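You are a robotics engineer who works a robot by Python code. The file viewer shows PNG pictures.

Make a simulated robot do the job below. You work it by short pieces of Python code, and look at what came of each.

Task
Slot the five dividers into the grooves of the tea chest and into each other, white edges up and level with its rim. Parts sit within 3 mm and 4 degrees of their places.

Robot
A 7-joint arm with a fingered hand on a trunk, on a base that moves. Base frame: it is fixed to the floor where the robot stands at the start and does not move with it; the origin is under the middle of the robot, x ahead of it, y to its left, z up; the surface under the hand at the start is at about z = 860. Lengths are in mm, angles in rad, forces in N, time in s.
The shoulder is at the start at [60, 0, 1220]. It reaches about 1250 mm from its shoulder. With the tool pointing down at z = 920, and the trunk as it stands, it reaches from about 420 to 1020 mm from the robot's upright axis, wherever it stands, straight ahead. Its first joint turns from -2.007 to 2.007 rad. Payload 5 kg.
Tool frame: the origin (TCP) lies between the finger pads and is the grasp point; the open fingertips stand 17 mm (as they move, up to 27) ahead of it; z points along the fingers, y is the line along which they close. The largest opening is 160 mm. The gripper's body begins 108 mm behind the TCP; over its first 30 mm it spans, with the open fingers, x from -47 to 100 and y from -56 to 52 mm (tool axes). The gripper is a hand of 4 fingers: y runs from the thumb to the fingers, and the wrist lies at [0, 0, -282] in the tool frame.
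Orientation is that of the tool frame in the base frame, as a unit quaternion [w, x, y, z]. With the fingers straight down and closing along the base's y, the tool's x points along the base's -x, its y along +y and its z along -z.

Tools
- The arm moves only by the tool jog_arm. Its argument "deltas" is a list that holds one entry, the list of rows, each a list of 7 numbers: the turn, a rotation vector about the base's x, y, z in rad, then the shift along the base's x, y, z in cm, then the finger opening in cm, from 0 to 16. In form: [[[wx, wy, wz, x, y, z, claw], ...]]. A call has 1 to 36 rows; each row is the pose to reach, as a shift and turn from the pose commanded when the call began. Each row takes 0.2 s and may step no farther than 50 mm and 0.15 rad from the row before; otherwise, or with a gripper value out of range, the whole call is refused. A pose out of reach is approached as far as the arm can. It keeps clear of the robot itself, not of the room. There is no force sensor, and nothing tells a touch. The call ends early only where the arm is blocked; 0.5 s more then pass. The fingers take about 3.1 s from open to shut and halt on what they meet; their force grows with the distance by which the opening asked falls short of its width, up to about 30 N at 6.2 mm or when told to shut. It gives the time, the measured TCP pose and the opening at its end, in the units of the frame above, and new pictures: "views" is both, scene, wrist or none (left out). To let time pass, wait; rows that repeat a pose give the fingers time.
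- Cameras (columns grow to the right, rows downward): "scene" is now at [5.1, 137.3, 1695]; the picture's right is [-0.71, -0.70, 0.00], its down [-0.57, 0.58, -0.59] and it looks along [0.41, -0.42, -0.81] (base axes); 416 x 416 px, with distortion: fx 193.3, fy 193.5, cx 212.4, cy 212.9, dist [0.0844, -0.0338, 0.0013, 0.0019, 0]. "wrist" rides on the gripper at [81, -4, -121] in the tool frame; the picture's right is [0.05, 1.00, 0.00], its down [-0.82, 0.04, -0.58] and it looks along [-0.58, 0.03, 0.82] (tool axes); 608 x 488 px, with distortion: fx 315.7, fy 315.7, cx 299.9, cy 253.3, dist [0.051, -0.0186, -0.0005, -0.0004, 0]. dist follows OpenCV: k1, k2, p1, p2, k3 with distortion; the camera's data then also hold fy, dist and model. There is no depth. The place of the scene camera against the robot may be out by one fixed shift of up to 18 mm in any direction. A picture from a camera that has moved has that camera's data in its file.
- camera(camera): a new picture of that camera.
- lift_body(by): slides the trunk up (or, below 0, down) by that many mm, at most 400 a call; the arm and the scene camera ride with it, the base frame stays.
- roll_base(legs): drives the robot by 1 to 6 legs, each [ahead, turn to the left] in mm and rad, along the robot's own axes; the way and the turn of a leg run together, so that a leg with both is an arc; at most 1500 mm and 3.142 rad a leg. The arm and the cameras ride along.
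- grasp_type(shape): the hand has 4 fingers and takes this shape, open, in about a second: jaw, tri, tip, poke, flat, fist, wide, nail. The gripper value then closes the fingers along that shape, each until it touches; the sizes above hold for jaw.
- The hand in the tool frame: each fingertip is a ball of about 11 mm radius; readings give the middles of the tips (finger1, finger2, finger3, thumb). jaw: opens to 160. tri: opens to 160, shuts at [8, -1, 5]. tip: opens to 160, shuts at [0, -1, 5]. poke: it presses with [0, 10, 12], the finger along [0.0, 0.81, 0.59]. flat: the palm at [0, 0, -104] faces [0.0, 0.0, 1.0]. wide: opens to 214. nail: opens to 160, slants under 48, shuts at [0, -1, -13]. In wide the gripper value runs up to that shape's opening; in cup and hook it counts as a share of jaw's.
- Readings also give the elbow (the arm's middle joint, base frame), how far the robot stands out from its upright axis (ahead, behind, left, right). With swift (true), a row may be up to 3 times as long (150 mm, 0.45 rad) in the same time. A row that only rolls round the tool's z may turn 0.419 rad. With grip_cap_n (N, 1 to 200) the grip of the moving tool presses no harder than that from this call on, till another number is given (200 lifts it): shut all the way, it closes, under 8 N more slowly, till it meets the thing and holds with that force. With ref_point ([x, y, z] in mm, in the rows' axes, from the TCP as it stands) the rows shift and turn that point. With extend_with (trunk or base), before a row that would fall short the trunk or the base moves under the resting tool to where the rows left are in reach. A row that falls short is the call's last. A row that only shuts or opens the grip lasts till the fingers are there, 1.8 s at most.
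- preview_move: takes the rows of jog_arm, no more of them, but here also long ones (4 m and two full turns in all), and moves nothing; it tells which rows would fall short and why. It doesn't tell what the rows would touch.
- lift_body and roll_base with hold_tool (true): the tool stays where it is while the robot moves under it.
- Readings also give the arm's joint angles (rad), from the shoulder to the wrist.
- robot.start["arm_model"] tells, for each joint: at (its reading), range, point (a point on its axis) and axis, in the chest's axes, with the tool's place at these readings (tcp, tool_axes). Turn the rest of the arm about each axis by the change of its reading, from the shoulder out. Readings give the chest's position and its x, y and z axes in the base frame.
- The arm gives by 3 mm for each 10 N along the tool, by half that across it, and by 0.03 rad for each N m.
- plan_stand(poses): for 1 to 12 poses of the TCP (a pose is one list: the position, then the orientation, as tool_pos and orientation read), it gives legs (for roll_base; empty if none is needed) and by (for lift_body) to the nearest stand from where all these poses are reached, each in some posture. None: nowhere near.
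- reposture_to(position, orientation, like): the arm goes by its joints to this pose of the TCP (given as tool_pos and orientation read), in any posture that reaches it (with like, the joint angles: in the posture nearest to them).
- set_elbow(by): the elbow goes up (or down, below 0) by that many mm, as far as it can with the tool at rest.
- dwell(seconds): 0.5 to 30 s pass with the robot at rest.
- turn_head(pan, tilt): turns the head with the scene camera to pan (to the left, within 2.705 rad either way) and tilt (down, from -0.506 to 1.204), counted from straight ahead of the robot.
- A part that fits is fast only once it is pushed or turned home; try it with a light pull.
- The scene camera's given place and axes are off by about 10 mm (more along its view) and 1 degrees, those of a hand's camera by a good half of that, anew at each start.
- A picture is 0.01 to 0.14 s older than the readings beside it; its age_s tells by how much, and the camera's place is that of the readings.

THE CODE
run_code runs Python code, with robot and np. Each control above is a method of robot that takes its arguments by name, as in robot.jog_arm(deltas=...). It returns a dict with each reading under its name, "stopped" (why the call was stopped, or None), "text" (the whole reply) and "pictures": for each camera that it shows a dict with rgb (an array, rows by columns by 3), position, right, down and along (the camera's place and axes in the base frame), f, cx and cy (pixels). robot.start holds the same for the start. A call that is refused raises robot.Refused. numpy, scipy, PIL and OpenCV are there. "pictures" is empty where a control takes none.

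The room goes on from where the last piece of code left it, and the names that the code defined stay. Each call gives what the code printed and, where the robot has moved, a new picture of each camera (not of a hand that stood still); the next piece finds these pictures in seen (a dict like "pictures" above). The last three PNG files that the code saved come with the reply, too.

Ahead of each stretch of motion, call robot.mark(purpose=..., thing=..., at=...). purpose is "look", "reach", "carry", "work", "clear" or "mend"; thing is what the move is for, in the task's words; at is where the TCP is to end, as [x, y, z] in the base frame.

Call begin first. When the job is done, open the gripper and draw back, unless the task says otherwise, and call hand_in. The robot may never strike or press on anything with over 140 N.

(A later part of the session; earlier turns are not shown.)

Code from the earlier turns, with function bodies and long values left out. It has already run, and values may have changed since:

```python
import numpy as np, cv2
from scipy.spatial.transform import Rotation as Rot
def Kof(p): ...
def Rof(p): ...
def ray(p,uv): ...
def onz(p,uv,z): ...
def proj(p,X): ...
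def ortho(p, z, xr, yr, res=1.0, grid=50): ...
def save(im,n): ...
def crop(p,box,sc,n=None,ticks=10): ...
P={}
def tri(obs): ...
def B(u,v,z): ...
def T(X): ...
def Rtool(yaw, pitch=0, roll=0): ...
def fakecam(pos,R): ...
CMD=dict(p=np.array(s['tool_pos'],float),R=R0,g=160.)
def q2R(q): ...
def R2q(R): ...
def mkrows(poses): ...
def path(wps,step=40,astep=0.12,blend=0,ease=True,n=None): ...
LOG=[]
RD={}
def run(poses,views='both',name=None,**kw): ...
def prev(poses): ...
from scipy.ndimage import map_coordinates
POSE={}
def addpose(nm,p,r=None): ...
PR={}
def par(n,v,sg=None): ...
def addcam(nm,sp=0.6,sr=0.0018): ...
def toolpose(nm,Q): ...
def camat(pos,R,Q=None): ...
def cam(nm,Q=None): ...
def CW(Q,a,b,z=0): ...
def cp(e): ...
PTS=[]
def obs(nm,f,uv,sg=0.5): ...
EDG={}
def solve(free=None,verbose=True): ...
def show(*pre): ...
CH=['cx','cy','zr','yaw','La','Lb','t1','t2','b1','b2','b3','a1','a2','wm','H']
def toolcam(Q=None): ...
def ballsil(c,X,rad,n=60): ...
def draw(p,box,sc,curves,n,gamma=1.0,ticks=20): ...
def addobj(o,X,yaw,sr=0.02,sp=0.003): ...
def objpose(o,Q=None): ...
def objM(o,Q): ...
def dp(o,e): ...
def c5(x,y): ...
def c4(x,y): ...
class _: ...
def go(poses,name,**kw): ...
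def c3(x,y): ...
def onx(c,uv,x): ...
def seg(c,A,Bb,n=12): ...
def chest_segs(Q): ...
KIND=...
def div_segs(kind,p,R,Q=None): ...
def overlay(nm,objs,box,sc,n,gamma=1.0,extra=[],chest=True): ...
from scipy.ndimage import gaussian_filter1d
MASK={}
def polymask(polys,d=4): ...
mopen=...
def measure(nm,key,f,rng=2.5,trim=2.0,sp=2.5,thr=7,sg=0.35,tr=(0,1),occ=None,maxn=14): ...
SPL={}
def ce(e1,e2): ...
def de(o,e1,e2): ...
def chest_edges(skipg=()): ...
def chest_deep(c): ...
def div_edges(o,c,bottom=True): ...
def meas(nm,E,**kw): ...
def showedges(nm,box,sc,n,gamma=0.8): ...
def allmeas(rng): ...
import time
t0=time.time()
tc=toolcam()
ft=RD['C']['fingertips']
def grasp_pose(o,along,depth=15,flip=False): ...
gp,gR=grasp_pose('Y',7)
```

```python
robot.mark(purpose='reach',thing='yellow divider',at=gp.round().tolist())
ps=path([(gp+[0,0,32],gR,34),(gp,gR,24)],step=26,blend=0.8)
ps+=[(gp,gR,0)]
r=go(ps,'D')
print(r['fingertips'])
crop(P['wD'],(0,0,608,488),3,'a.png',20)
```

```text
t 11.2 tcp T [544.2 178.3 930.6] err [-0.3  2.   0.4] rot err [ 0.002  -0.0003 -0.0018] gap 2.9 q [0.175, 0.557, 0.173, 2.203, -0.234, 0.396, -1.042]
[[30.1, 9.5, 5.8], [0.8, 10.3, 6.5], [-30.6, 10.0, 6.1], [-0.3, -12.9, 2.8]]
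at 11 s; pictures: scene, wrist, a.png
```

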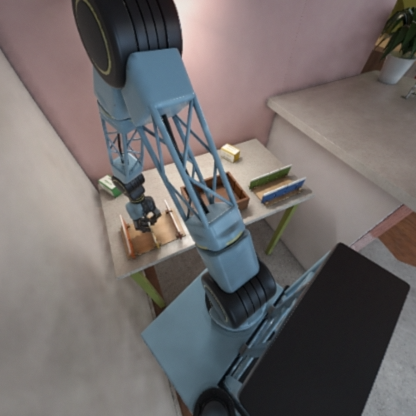

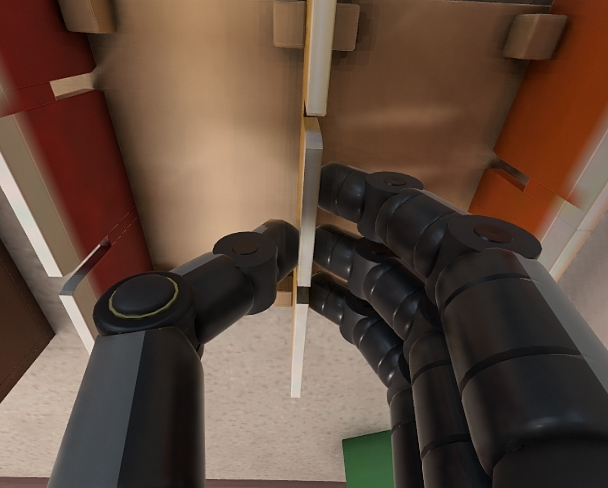

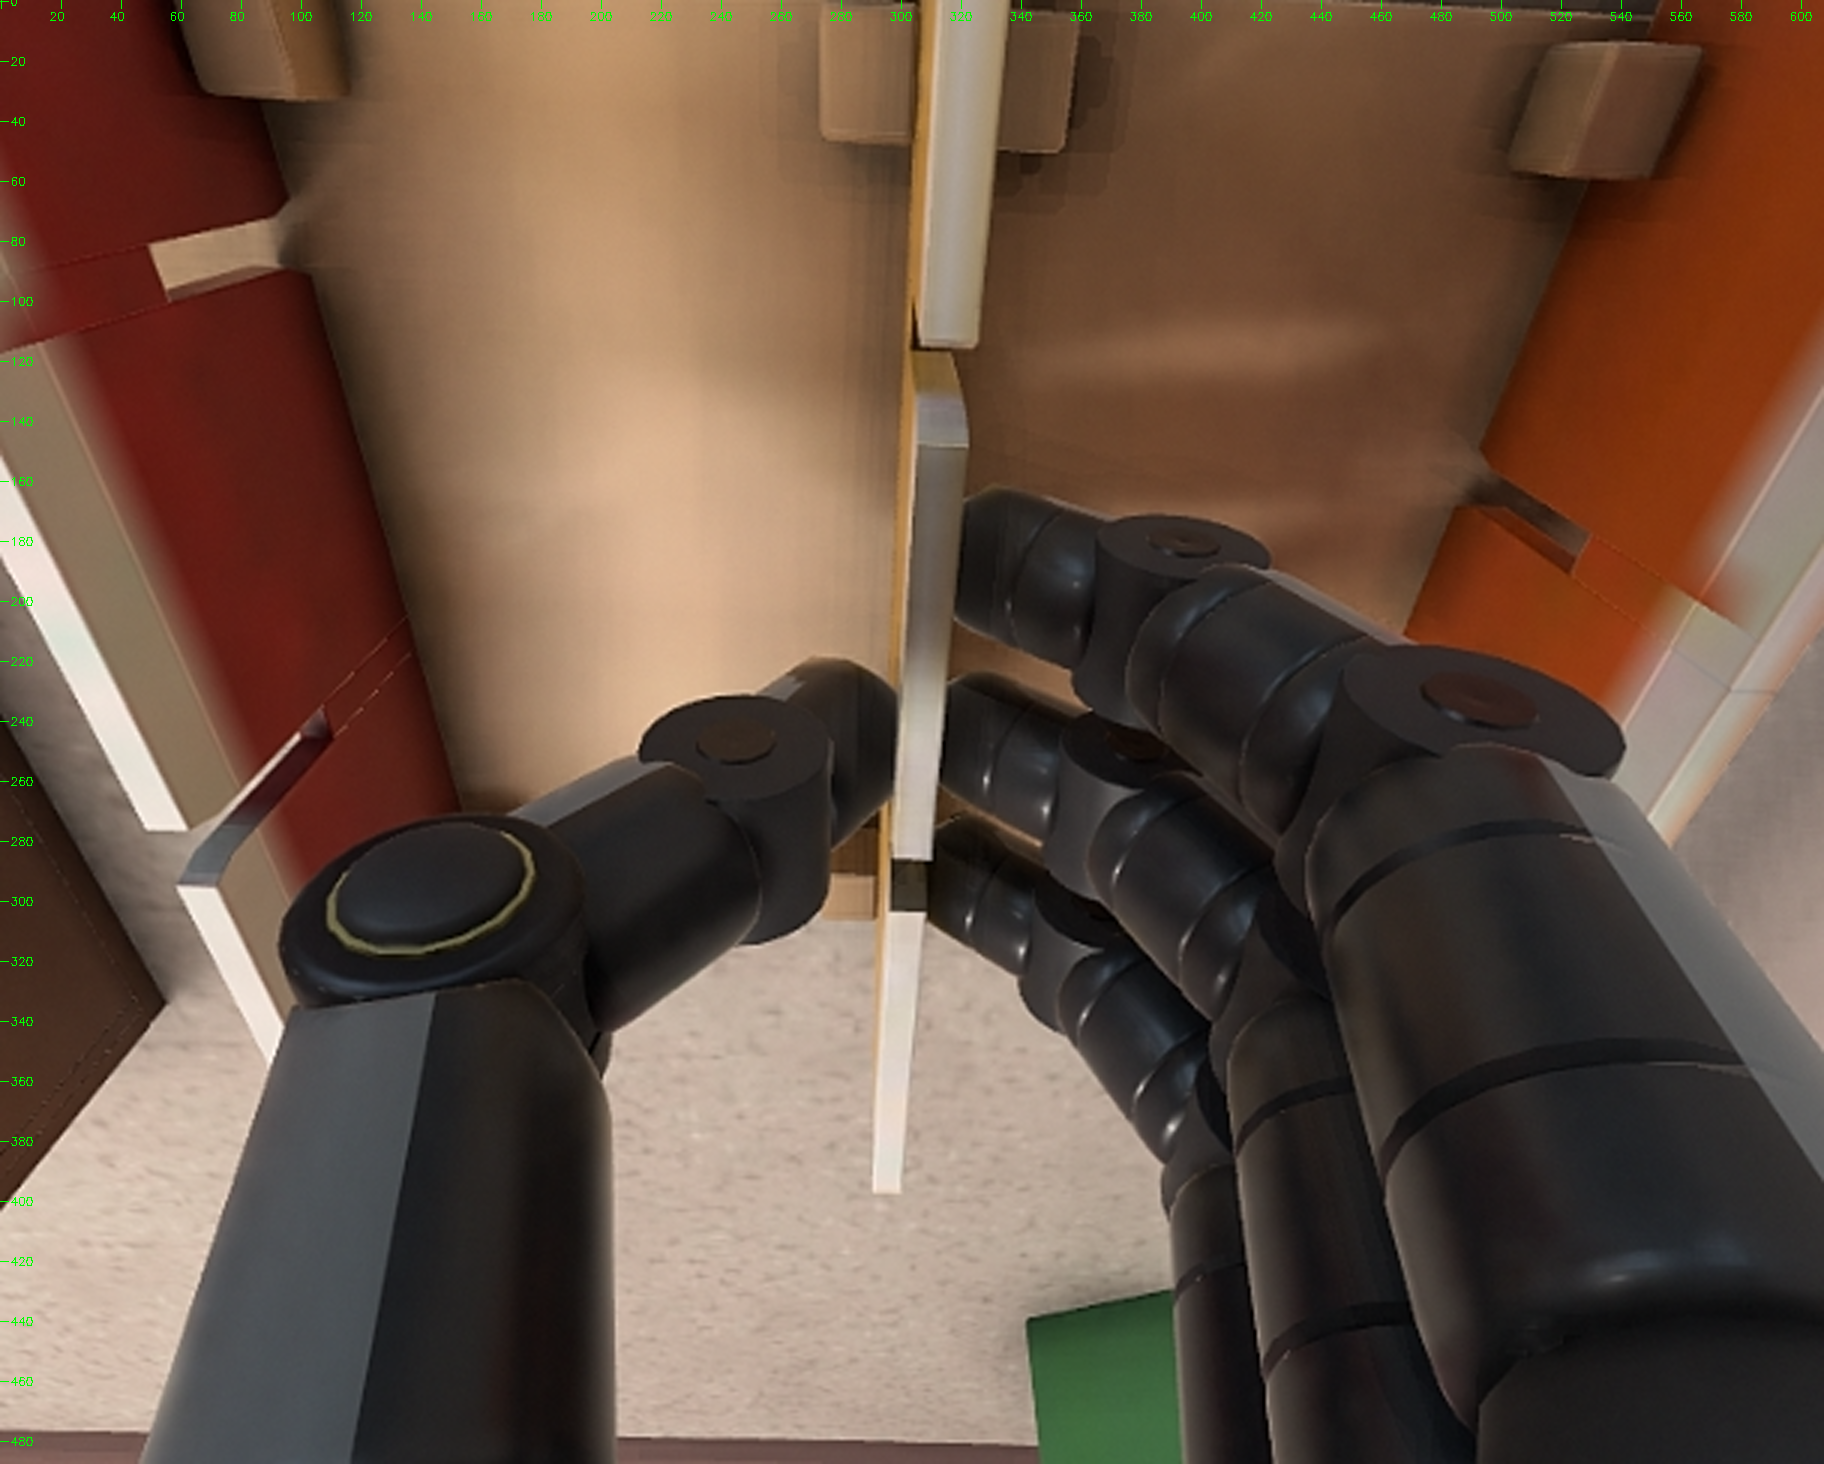

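```python
mshut=polymask([[(45,488),(93,330),(92,305),(115,277),(172,268),(212,245),(230,232),(270,217),(292,222),(290,270),(277,305),(250,316),(204,345),(206,488)],[(392,488),(385,380),(338,335),(314,305),(320,220),(326,162),(345,162),(400,170),(425,182),(465,212),(530,228),(545,255),(608,380),(608,488)]],1)
MASK['wD']=mshut
def clone(o,new,sr=0.1,sp=0.05):
    for k in('x','y','z','yaw'): par(new+'_'+k,PR[o+'_'+k])
    par(new+'_roll',PR[o+'_roll'],sr); par(new+'_pit',PR[o+'_pit'],sp)
def held_edges(o,c):
    Ln,top,bot=KIND[o.split('.')[0]]; E={}
    xs=['-'+Ln]+[k+sg+'ws/2' for k in top for sg in '-+']+[Ln]
    for i,(x0,x1) in enumerate(zip(xs[::2],xs[1::2])):
        for sy in '+-': E['%s t%d%s'%(o,i,sy)]=de(o,x0+','+sy+'t/2,0',x1+','+sy+'t/2,0')
        E['%s e%d0'%(o,i)]=de(o,x0+',-t/2,0',x0+',t/2,0'); E['%s e%d1'%(o,i)]=de(o,x1+',-t/2,0',x1+',t/2,0')
    return E
def only(*pre): return lambda n: n.startswith(pre)
def solve_local(nm,pre):
    global PTS,EDG
    a,b=PTS,EDG
    PTS=[x for x in a if x[0]==nm]; EDG={k:v for k,v in b.items() if k[0]==nm}
    try: solve(only(*pre))
    finally: PTS,EDG=a,b
clone('Y','Y.D')
for e,xy in [('Ls,-t/2,0',(873,1192)),('Ls,t/2,0',(900,1193)),('a2+ws/2,-t/2,0',(889,911)),('a2+ws/2,t/2,0',(926,912)),('a2-ws/2,-t/2,0',(892,858)),('a2-ws/2,t/2,0',(932,860)),('a1+ws/2,-t/2,0',(916,444)),('a1+ws/2,t/2,0',(969,446)),('a1-ws/2,-t/2,0',(920,346)),('a1-ws/2,t/2,0',(978,348))]: obs('wD',dp('Y.D',e),c3(*xy),0.8)
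for o in('R','O'): meas('wD',div_edges(o,cam('wD')),rng=3)
solve_local('wD',('Y.D_','wD_'))
show('Y.D_');show('wD_')
overlay('wD',['Y.D','R','O'],(0,0,608,420),3,'a.png',0.8)
crop(P['wD'],(280,0,350,200),8,'b.png');crop(P['wD'],(270,210,340,410),8,'c.png')
```

```text
{'wD': 0.46, 'wDe': 0.39, 'prior': 1.1}
Y.D_x=567.74±0.37, Y.D_y=-13.89±0.25, Y.D_z=939.51±0.66, Y.D_yaw=-0.3423±0.0024, Y.D_roll=0.0±0.06, Y.D_pit=-0.0088±0.0066
wD_tx=1.39±0.21, wD_rx=-0.0003±0.0014, wD_ty=-0.54±0.2, wD_ry=-0.0031±0.0014, wD_tz=0.33±0.04, wD_rz=-0.001±0.001
at 11 s; pictures: a.png, b.png, c.png
```

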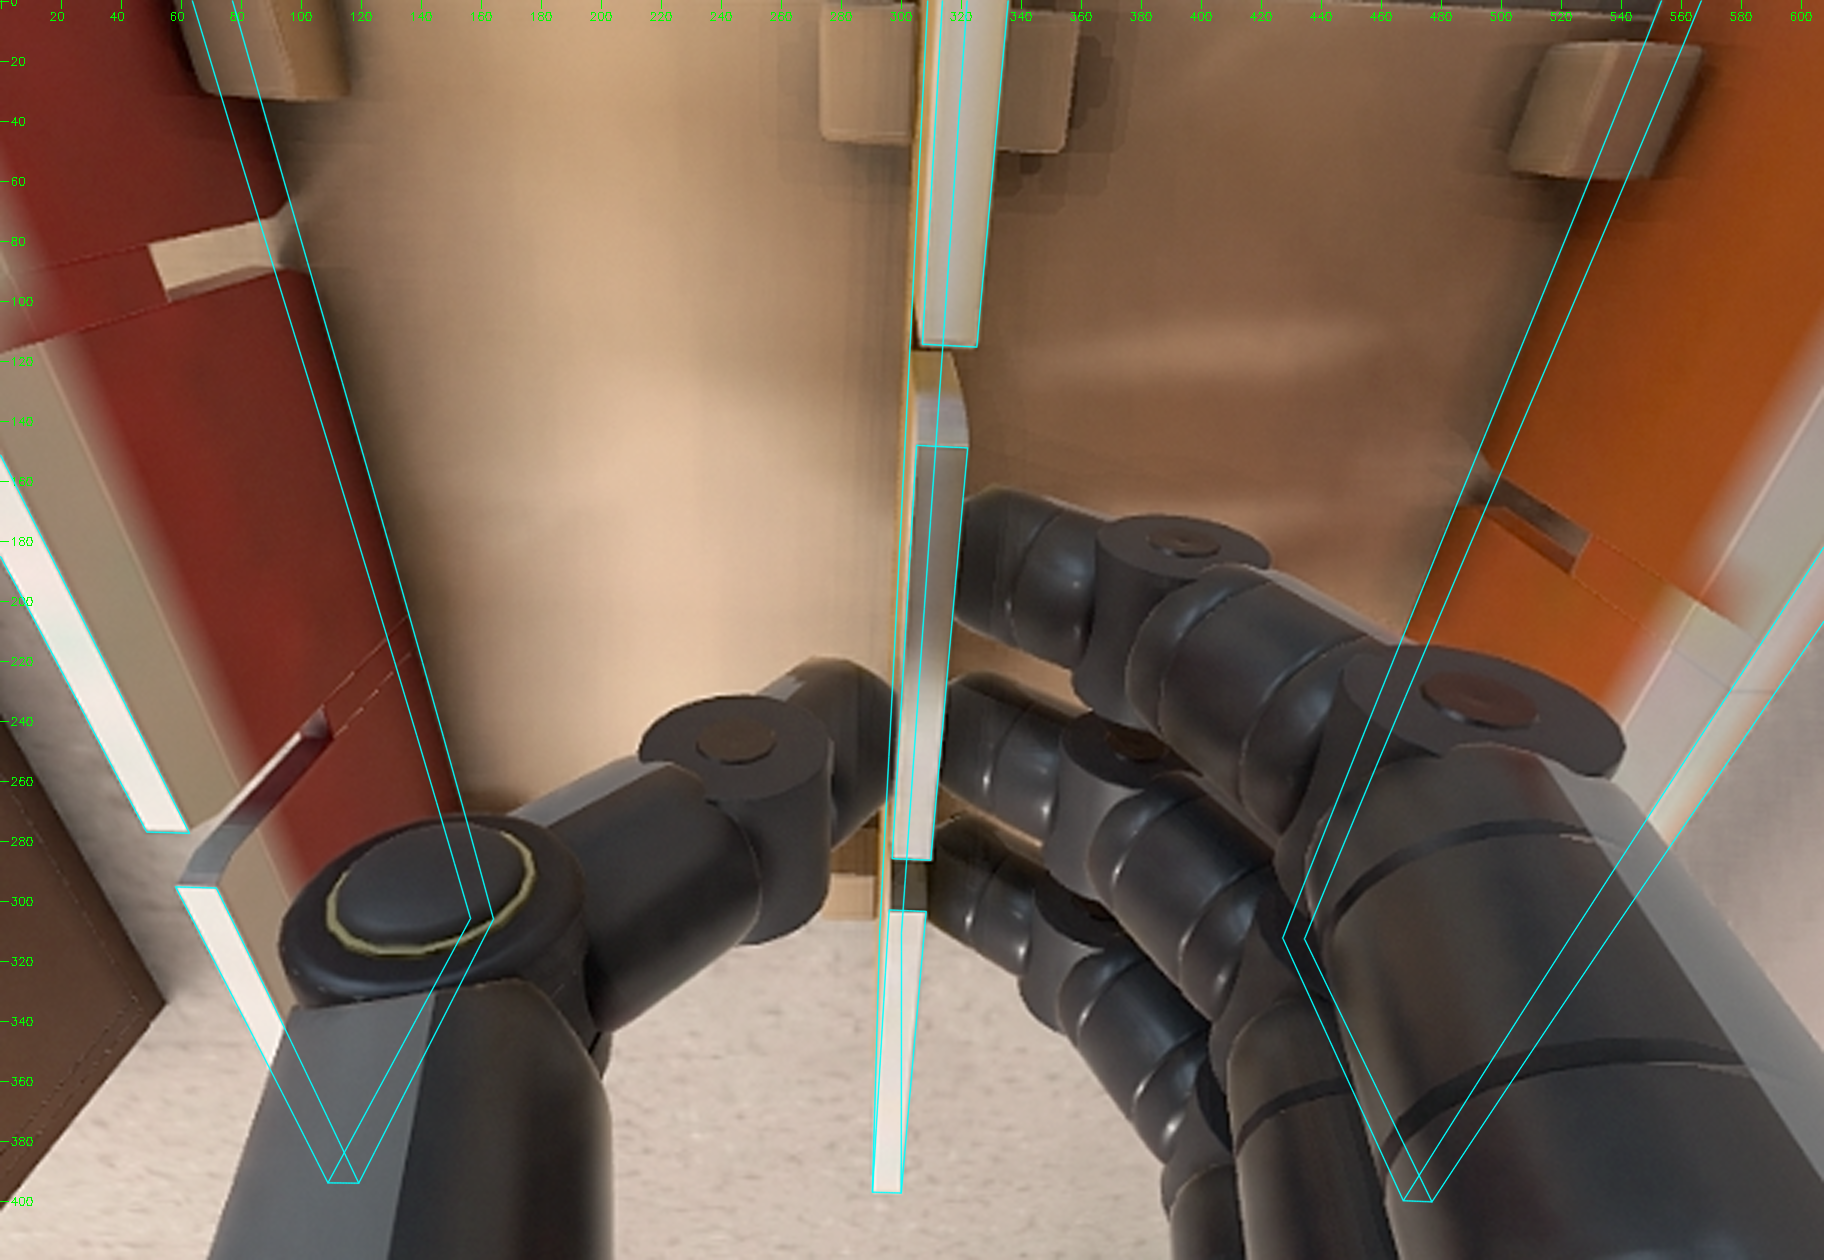

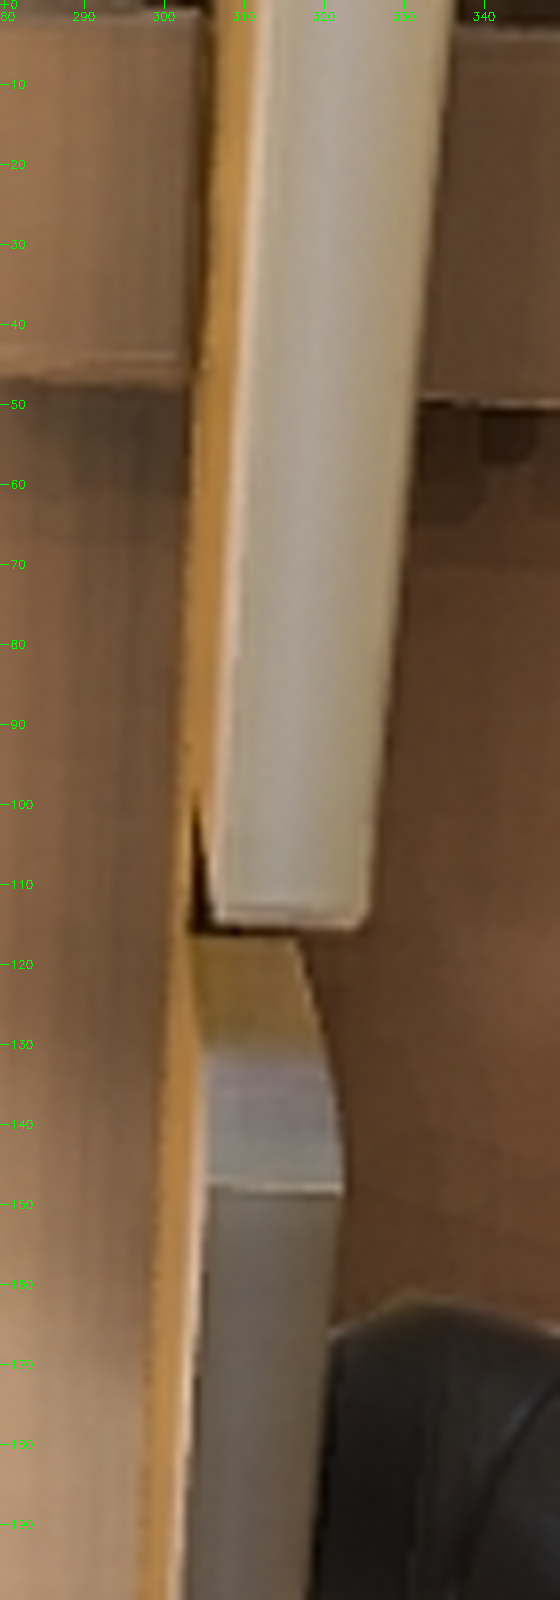

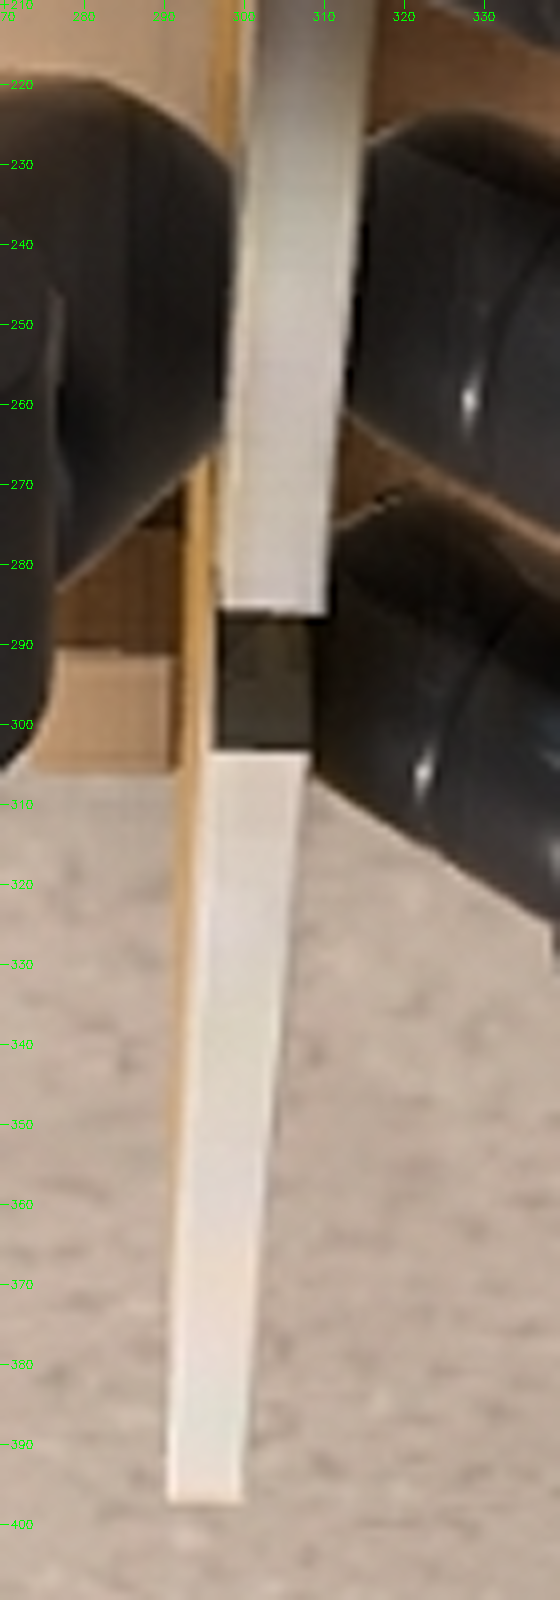

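```python
def errs(k=8):
    for nm,pose,r in LOG[-k:]:
        if nm and 'w'+nm in POSE:
            p,R=toolpose('w'+nm,PR); print(nm,(p-pose[0]).round(2),(R*pose[1].inv()).as_rotvec().round(4))
errs()
CMD['p']=CMD['p']+np.array([0.4,1.3,0.])
def rel(o,nm):
    p,R=objpose(o); tp,tR=toolpose(nm,PR); return tR.inv().apply(p-tp),tR.inv()*R
def seat(kind,dz=0):
    k=dict(Y='b1',O='b2',R='b3',G='a1',Bl='a2')[kind]
    if k[0]=='b': return CW(PR,0,PR[k],dz),Rot.from_euler('z',PR['yaw'])
    return CW(PR,PR[k],0,dz),Rot.from_euler('z',PR['yaw']+np.pi/2)
def tool_for(relp,p,R):
    tR=R*relp[1].inv(); return p-tR.apply(relp[0]),tR
rl=rel('Y.D','wD'); print(rl[0],rl[1].as_euler('ZYX'))
rl=(rl[0],Rot.from_euler('ZYX',[rl[1].as_euler('ZYX')[0],0,np.pi]))
hp,hR=tool_for(rl,*seat('Y',PR['h']+10)); print(T(hp),hR.as_euler('ZYX'))
fp,_=tool_for(rl,*seat('Y',0))
robot.mark(purpose='carry',thing='yellow divider',at=fp.round().tolist())
c=CMD['p']; R_=CMD['R']
top=1030
ps=path([(c+[0,0,30],R_,0)],step=16,ease=False)
ps0=ps
def path_from(start,wps,**kw):
    old=dict(CMD); CMD.update(p=np.array(start[0],float),R=start[1],g=start[2])
    try: return path(wps,**kw)
    finally: CMD.update(old)
ps=ps+path_from(ps[-1],[(np.r_[c[:2],top+5],R_,0),(np.r_[hp[:2],top+2],hR,0),(hp,hR,0)],step=38,blend=0.7)
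print([T(p[0]).round().tolist() for p in ps])
r=go(ps,'E'); print(r['fingertips'])
MASK['wE']=mshut
crop(P['wE'],(0,0,608,488),3,'a.png',20)
```

```text
A [ 0.37  1.47 -0.82] [0.0052 0.0027 0.001 ]
B [0.64 1.84 0.12] [-0.0016 -0.0018 -0.0011]
C [ 0.61  0.94 -0.45] [-0.0006 -0.0032 -0.0032]
D [0.73 1.04 0.29] [ 0.0022 -0.0043 -0.0018]
[ 5.35503165 -2.24890208 -9.03798952] [-3.14116202  0.00551967 -3.14121943]
[ 584.31486549  -92.9093242  1015.06740125] [2.79304675 0.         3.14159265]
[[545.0, 178.0, 945.0], [545.0, 178.0, 960.0], [545.0, 178.0, 977.0], [545.0, 177.0, 1014.0], [548.0, 160.0, 1034.0], [553.0, 124.0, 1034.0], [558.0, 88.0, 1034.0], [564.0, 50.0, 1034.0], [569.0, 13.0, 1033.0], [574.0, -23.0, 1033.0], [580.0, -60.0, 1032.0], [584.0, -91.0, 1026.0], [584.0, -93.0, 1015.0]]
t 14.3 tcp T [ 582.3  -93.2 1015.2] err [-2.   0.4  0.1] rot err [0.001  0.0059 0.0028] gap 3.1 q [0.71, 0.435, 0.187, 2.122, -0.143, 0.6, -1.644]
[[30.1, 9.5, 5.8], [0.8, 10.3, 6.5], [-30.6, 10.0, 6.1], [-0.3, -12.9, 2.8]]
at 14 s; pictures: scene, wrist, a.png
```

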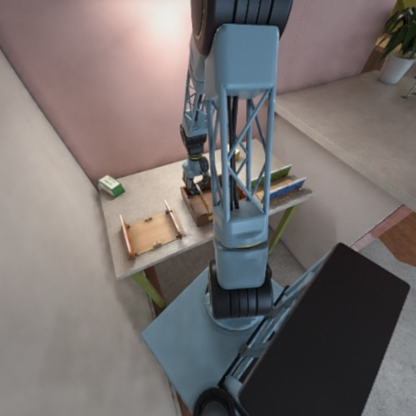

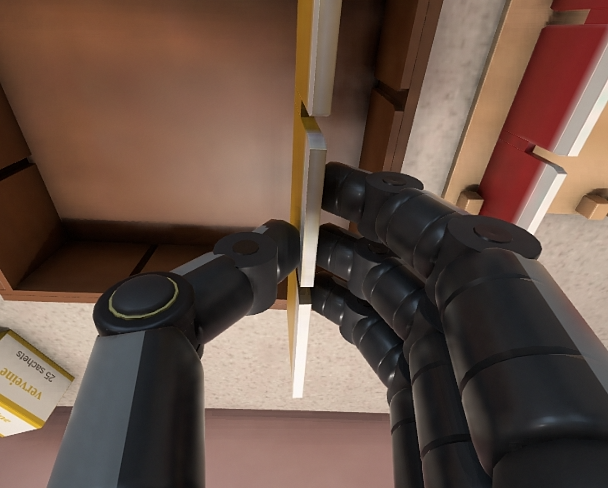

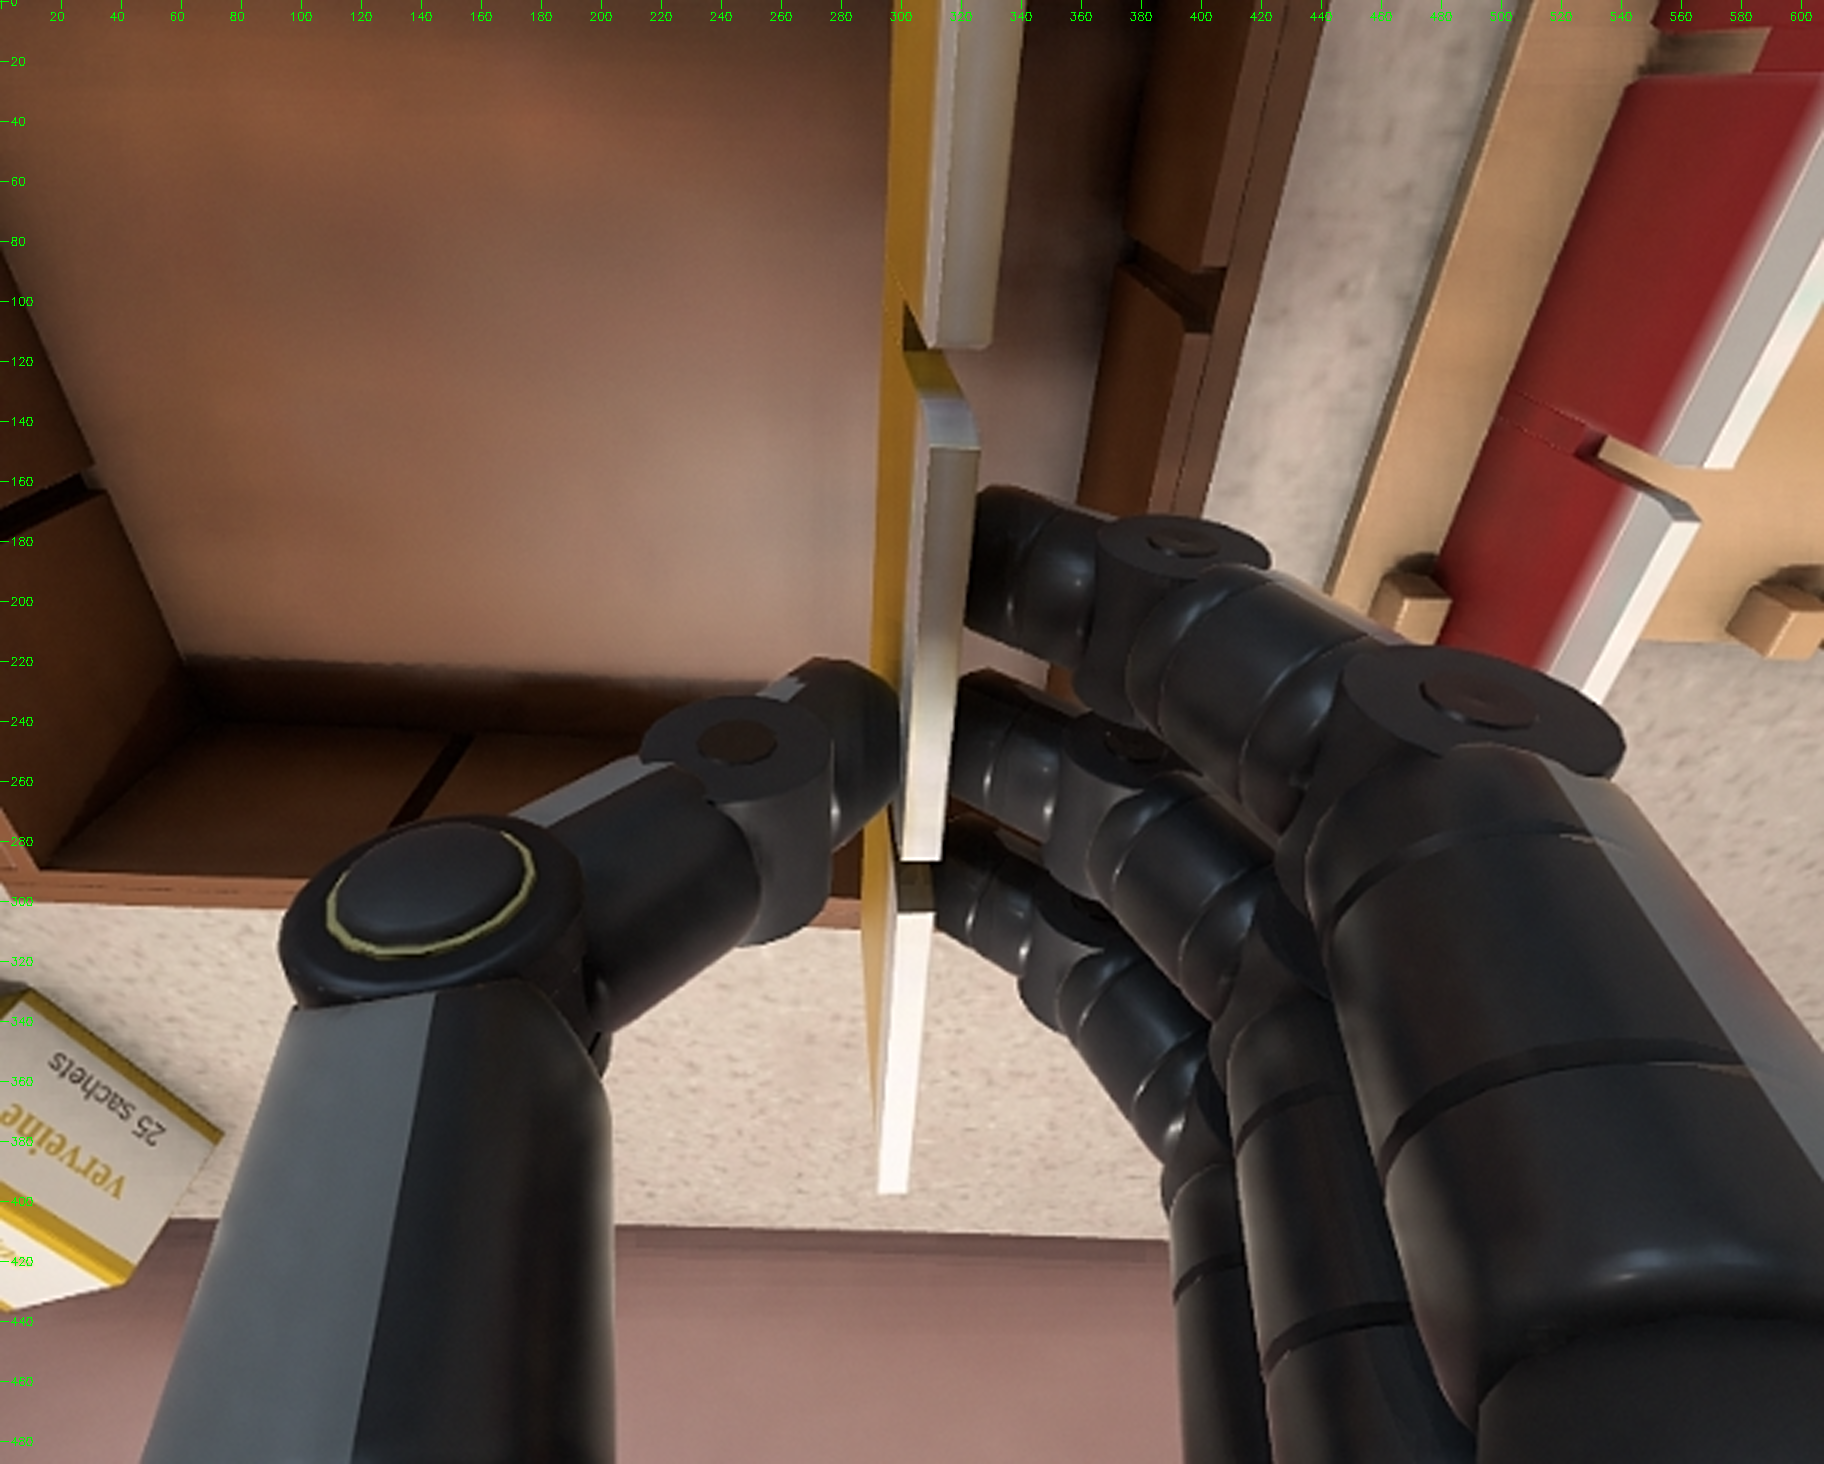

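```python
def setobj(o,p,R,sr=0.2,sp=0.05):
    e=R.as_euler('ZYX')
    for k,v in zip('xyz',p): par(o+'_'+k,v)
    par(o+'_yaw',e[0]); par(o+'_pit',e[1],sp); par(o+'_roll',e[2],sr)
def from_rel(rl,nm):
    tp,tR=toolpose(nm,PR); return tp+tR.apply(rl[0]),tR*rl[1]
def occ_by(objs,margin=2.0):
    def f(c,X):
        for o in objs:
            p,R=objpose(o); L=PR[KIND[o.split('.')[0]][0]]
            a=R.inv().apply(c['position']-p); b=R.inv().apply(X-p); d=b-a
            lo=np.array([-L-margin,-3-margin,-PR['h']-margin]); hi=np.array([L+margin,3+margin,margin])
            with np.errstate(divide='ignore',invalid='ignore'):
                t0=(lo-a)/d; t1=(hi-a)/d
            if np.max(np.minimum(t0,t1))<min(np.min(np.maximum(t0,t1)),1): return True
        return False
    return f
setobj('Y.E',*from_rel(rel('Y.D','wD'),'wE'))
PR['Y.E_roll']=-0.09
for e,xy in [('Ls,-t/2,0',(878,1193)),('Ls,t/2,0',(906,1194)),('a2+ws/2,-t/2,0',(897,911)),('a2+ws/2,t/2,0',(934,912)),('a2-ws/2,-t/2,0',(901,859)),('a2-ws/2,t/2,0',(941,861)),('a1+ws/2,-t/2,0',(929,447)),('a1+ws/2,t/2,0',(981,449)),('a1-ws/2,t/2,0',(990,349))]: obs('wE',dp('Y.E',e),c3(*xy),0.8)
obs('wE',dp('Y.E','Ls-2,-t/2,-h'),c3(861,915),1.5)
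solve_local('wE',('Y.E_',))
def held_meas(nm,o,side,rng=1.5):
    Ln=KIND[o.split('.')[0]][0]; oth='+' if side=='-' else '-'
    E=held_edges(o,cam(nm))
    E={k:f for k,f in E.items() if not(k.split()[1][0]=='t' and k.endswith(side))}   # the visible face spoils that top edge
    E[o+' bot']=de(o,'-'+Ln+'+5,'+side+'t/2,-h',Ln+'-5,'+side+'t/2,-h')
    return meas(nm,E,rng=rng)
def chest_meas(nm,occ,rng=2.0,skipg=()):
    o=occ_by(occ)
    return meas(nm,chest_edges(skipg),rng=rng,occ=o,thr=5)+meas(nm,{k:f for k,f in chest_deep(cam(nm)).items() if k[1:3] not in skipg},rng=rng,occ=o,thr=4)
def report(o,nm):
    p,R=objpose(o); sp,sR=seat(o.split('.')[0]); L=PR[KIND[o.split('.')[0]][0]]
    for lab,x in(('top mid',(0,0,0)),('bot -end',(-L,0,-PR['h'])),('bot +end',(L,0,-PR['h']))):
        print(lab,(sR.inv().apply(p+R.apply(x)-sp)-[x[0],0,0]).round(2),end='; ')
    print('ypr',(sR.inv()*R).as_euler('ZYX').round(4))
for rng in(3,1.5):
    held_meas('wE','Y.E','-',rng); chest_meas('wE',['Y.E'],rng); meas('wE',div_edges('R',cam('wE')),rng=rng)
    solve_local('wE',('Y.E_','wE_'))
report('Y.E','wE')
held_meas('wD','Y.D','-',1.5)
for o in('R','O'): meas('wD',div_edges(o,cam('wD')),rng=1.5)
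t0=time.time(); solve(); print(time.time()-t0)
report('Y.E','wE'); show(*CH,'wg'); show('he_'); show('Ls','Ll','h','t','ws'); show('Y.E_'); errs()
for o,nm in(('Y.D','wD'),('Y.E','wE')): a=rel(o,nm); print(a[0].round(2),a[1].as_euler('ZYX').round(4))
showedges('wE',(0,0,608,420),3,'a.png')
```

```text
{'wE': 0.7, 'prior': 0.28}
{'wE': 0.8, 'wEe': 0.33, 'prior': 1.65}
{'wE': 0.8, 'wEe': 0.32, 'prior': 1.76}
top mid [-1.590e+00  3.000e-02  8.453e+01]; bot -end [-1.1  -6.2   9.36]; bot +end [-1.11 -6.7  10.81]; ypr [-0.0023 -0.0068 -0.0867]
{'wB': 0.27, 'w0': 0.37, 'wA': 0.46, 'wC': 0.27, 'wD': 0.56, 'wE': 0.79, 'wCe': 0.46, 'w0e': 0.33, 'wAe': 0.2, 'wBe': 0.26, 'wEe': 0.25, 'wDe': 0.32, 'prior': 0.58}
12.156775712966919
top mid [-1.24  0.21 84.44]; bot -end [-1.08 -6.22  9.85]; bot +end [-1.08 -6.5  10.32]; ypr [-0.0013 -0.0022 -0.0882]
cx=483.28±1.74, cy=-366.15±1.18, zr=939.3±1.36, yaw=-0.3485±0.0016, La=114.54±0.21, Lb=149.51±0.27, t1=6.43±0.05, t2=5.17±0.04, b1=89.78±0.19, b2=14.77±0.11, b3=-55.05±0.13, a1=-51.83±0.11, a2=22.09±0.08, wm=11.25±0.08, H=84.48±1.57, wg=7.09±0.08
he_tx=4.28±1.67, he_rx=0.0002±0.0011, he_ty=-4.21±0.88, he_ry=0.0037±0.0013, he_tz=0.97±1.37, he_rz=0.0009±0.0017
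Ls=107.05±0.22, Ll=141.57±0.72, h=74.65±0.18, t=6.02±0.04, ws=10.8±0.05
Y.E_x=512.85±1.72, Y.E_y=-281.15±1.11, Y.E_z=1023.74±1.38, Y.E_yaw=-0.3498±0.0017, Y.E_pit=-0.0022±0.0035, Y.E_roll=-0.0882±0.0017
A [ 0.25  1.53 -0.84] [0.0055 0.0028 0.001 ]
B [ 0.52  1.8  -0.09] [-0.0012 -0.0013 -0.0011]
C [ 0.17  0.99 -0.6 ] [-0.001  -0.0016 -0.0033]
D [-0.17  1.7   0.46] [ 0.0014 -0.0015 -0.0004]
E [-1.95 -0.7  -0.56] [0.0019 0.0028 0.0012]
[ 5.6  -2.15 -8.87] [-3.1393  0.0085  3.1331]
[ 5.62 -0.66 -9.22] [-3.1391  0.0054  3.0525]
at 14 s; pictures: a.png
```

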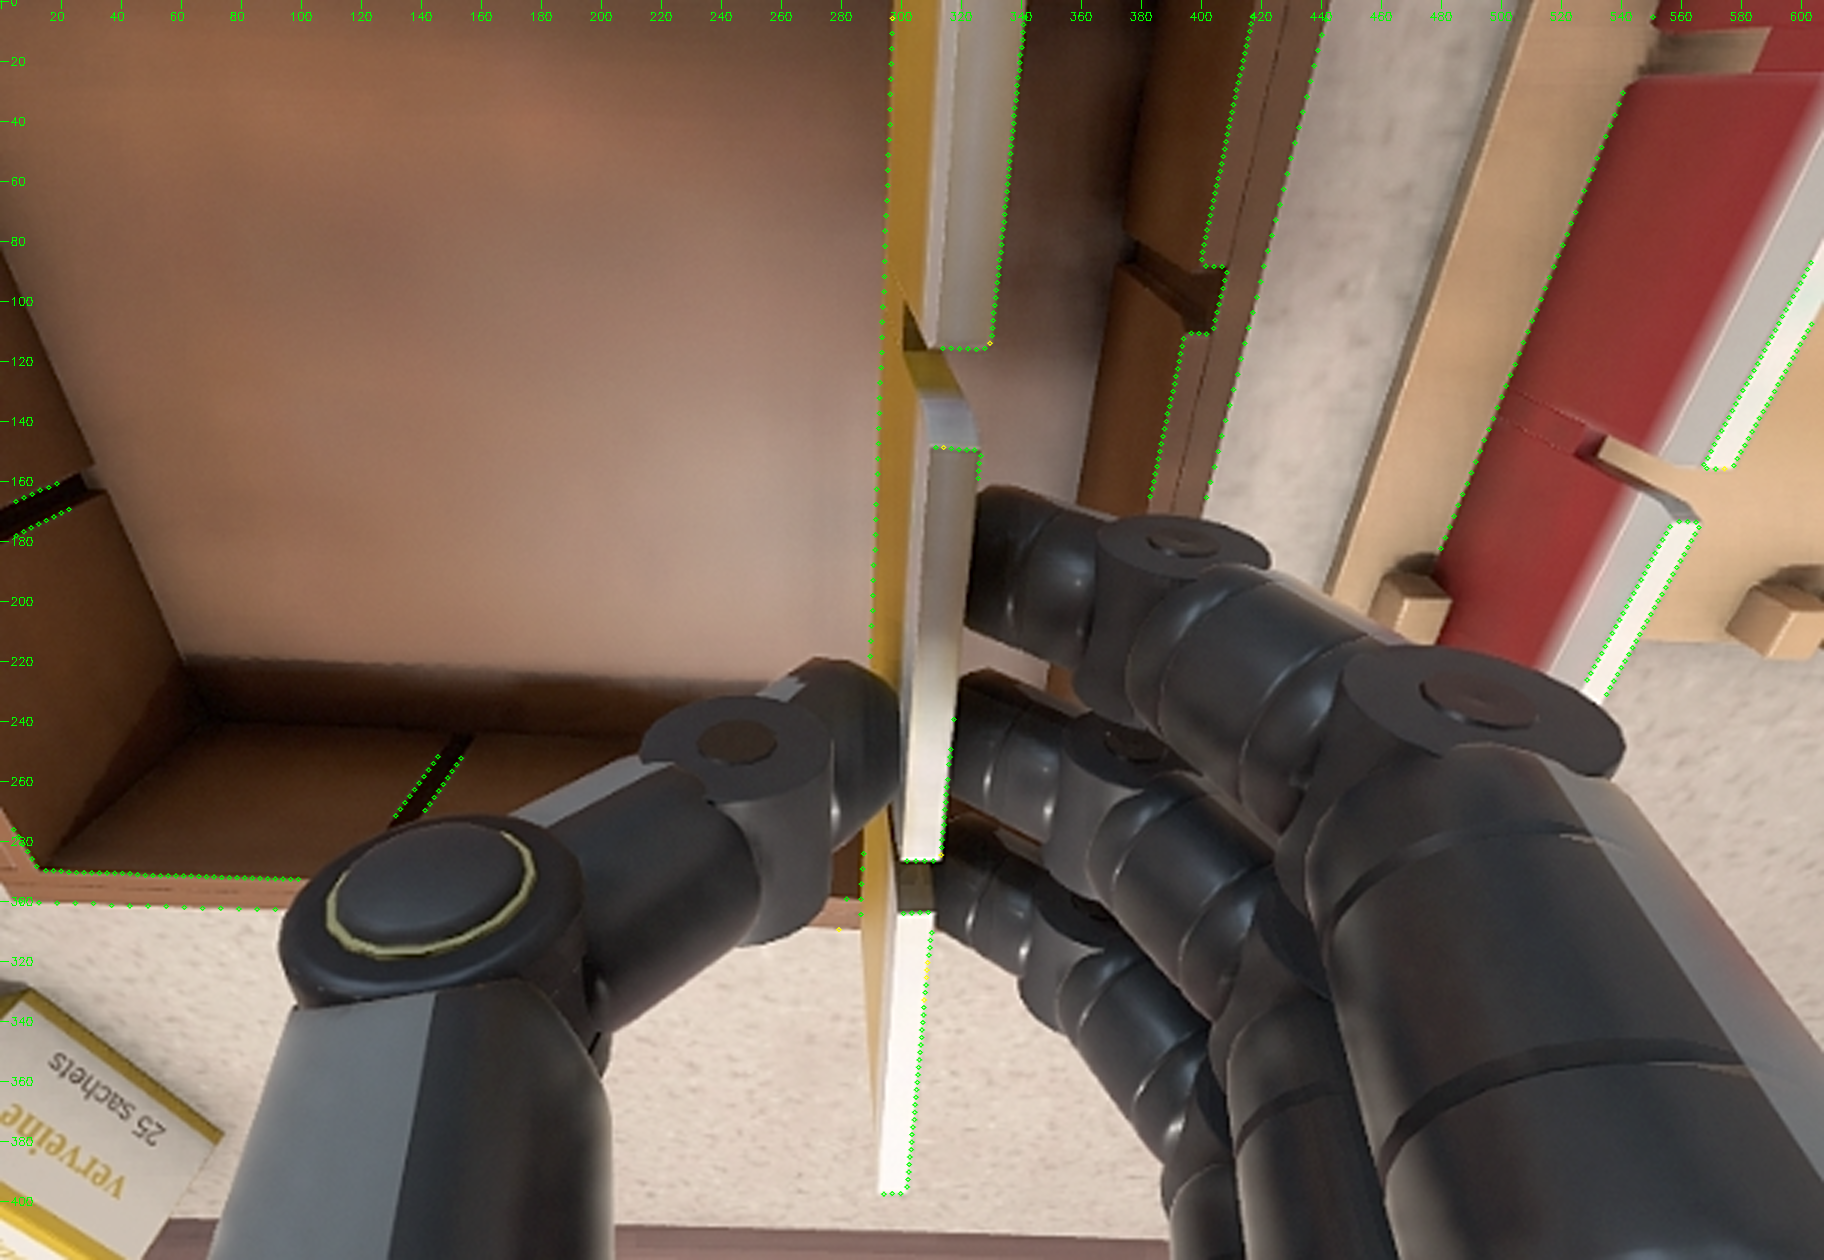

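```python
def corr(o,nm,dz,off=(0,0),gain=1.0):
    """commanded pose that brings the held divider dz above its seat"""
    sp,sR=seat(o.split('.')[0],dz); sp=sp+sR.apply([off[0],off[1],0])
    tp,tR=tool_for(rel(o,nm),sp,sR); p,R=toolpose(nm,PR)
    cp_,cR,_=[l for l in LOG if l[0]==nm[1:]][-1][1]
    return tp+gain*(cp_-p), Rot.from_rotvec(gain*(cR*R.inv()).as_rotvec())*tR
hp,hR=corr('Y.E','wE',PR['h']+3.5,gain=0.7)
ps=path([(hp,hR,0)],n=3)
r=go(ps,'F'); MASK['wF']=mshut
def track(o,nm,po,pn,side='-',others=(),skipg=(),extra=None):
    setobj(o,*from_rel(rel(po,pn),nm))
    for rng in(3.5,2,1.3):
        held_meas(nm,o,side,rng); chest_meas(nm,[o]+list(others),rng,skipg)
        for k in others:
            occ=occ_by([o]+[x for x in others if x!=k]); meas(nm,div_edges(k,cam(nm),bottom='.' not in k),rng=rng,occ=occ)
        solve_local(nm,(o+'_',nm+'_'))
    report(o,nm); a=rel(o,nm); print('rel',a[0].round(2),a[1].as_euler('ZYX').round(4)); errs(1)
track('Y.F','wF','Y.E','wE',others=['R'])
showedges('wF',(0,0,608,420),3,'a.png')
```

```text
t 15.4 tcp T [ 585.6  -92.8 1009.9] err [ 0.5 -0.2  1.2] rot err [ 0.0001 -0.0016 -0.0016] gap 3.1 q [0.81, 0.461, 0.257, 2.108, -0.049, 0.607, -1.761]
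{'wFe': 0.41, 'prior': 0.8}
{'wFe': 0.26, 'prior': 0.69}
{'wFe': 0.26, 'prior': 0.69}
top mid [ 0.47  0.16 78.58]; bot -end [1.04 0.23 3.13]; bot +end [ 1.03 -0.17  4.73]; ypr [-0.0019 -0.0075 -0.0017]
rel [ 5.56 -0.57 -9.09] [-3.1397  0.007   3.0504]
F [-0.9  -0.61  0.19] [-0.0003 -0.0038 -0.0014]
at 15 s; pictures: scene, wrist, a.png
```

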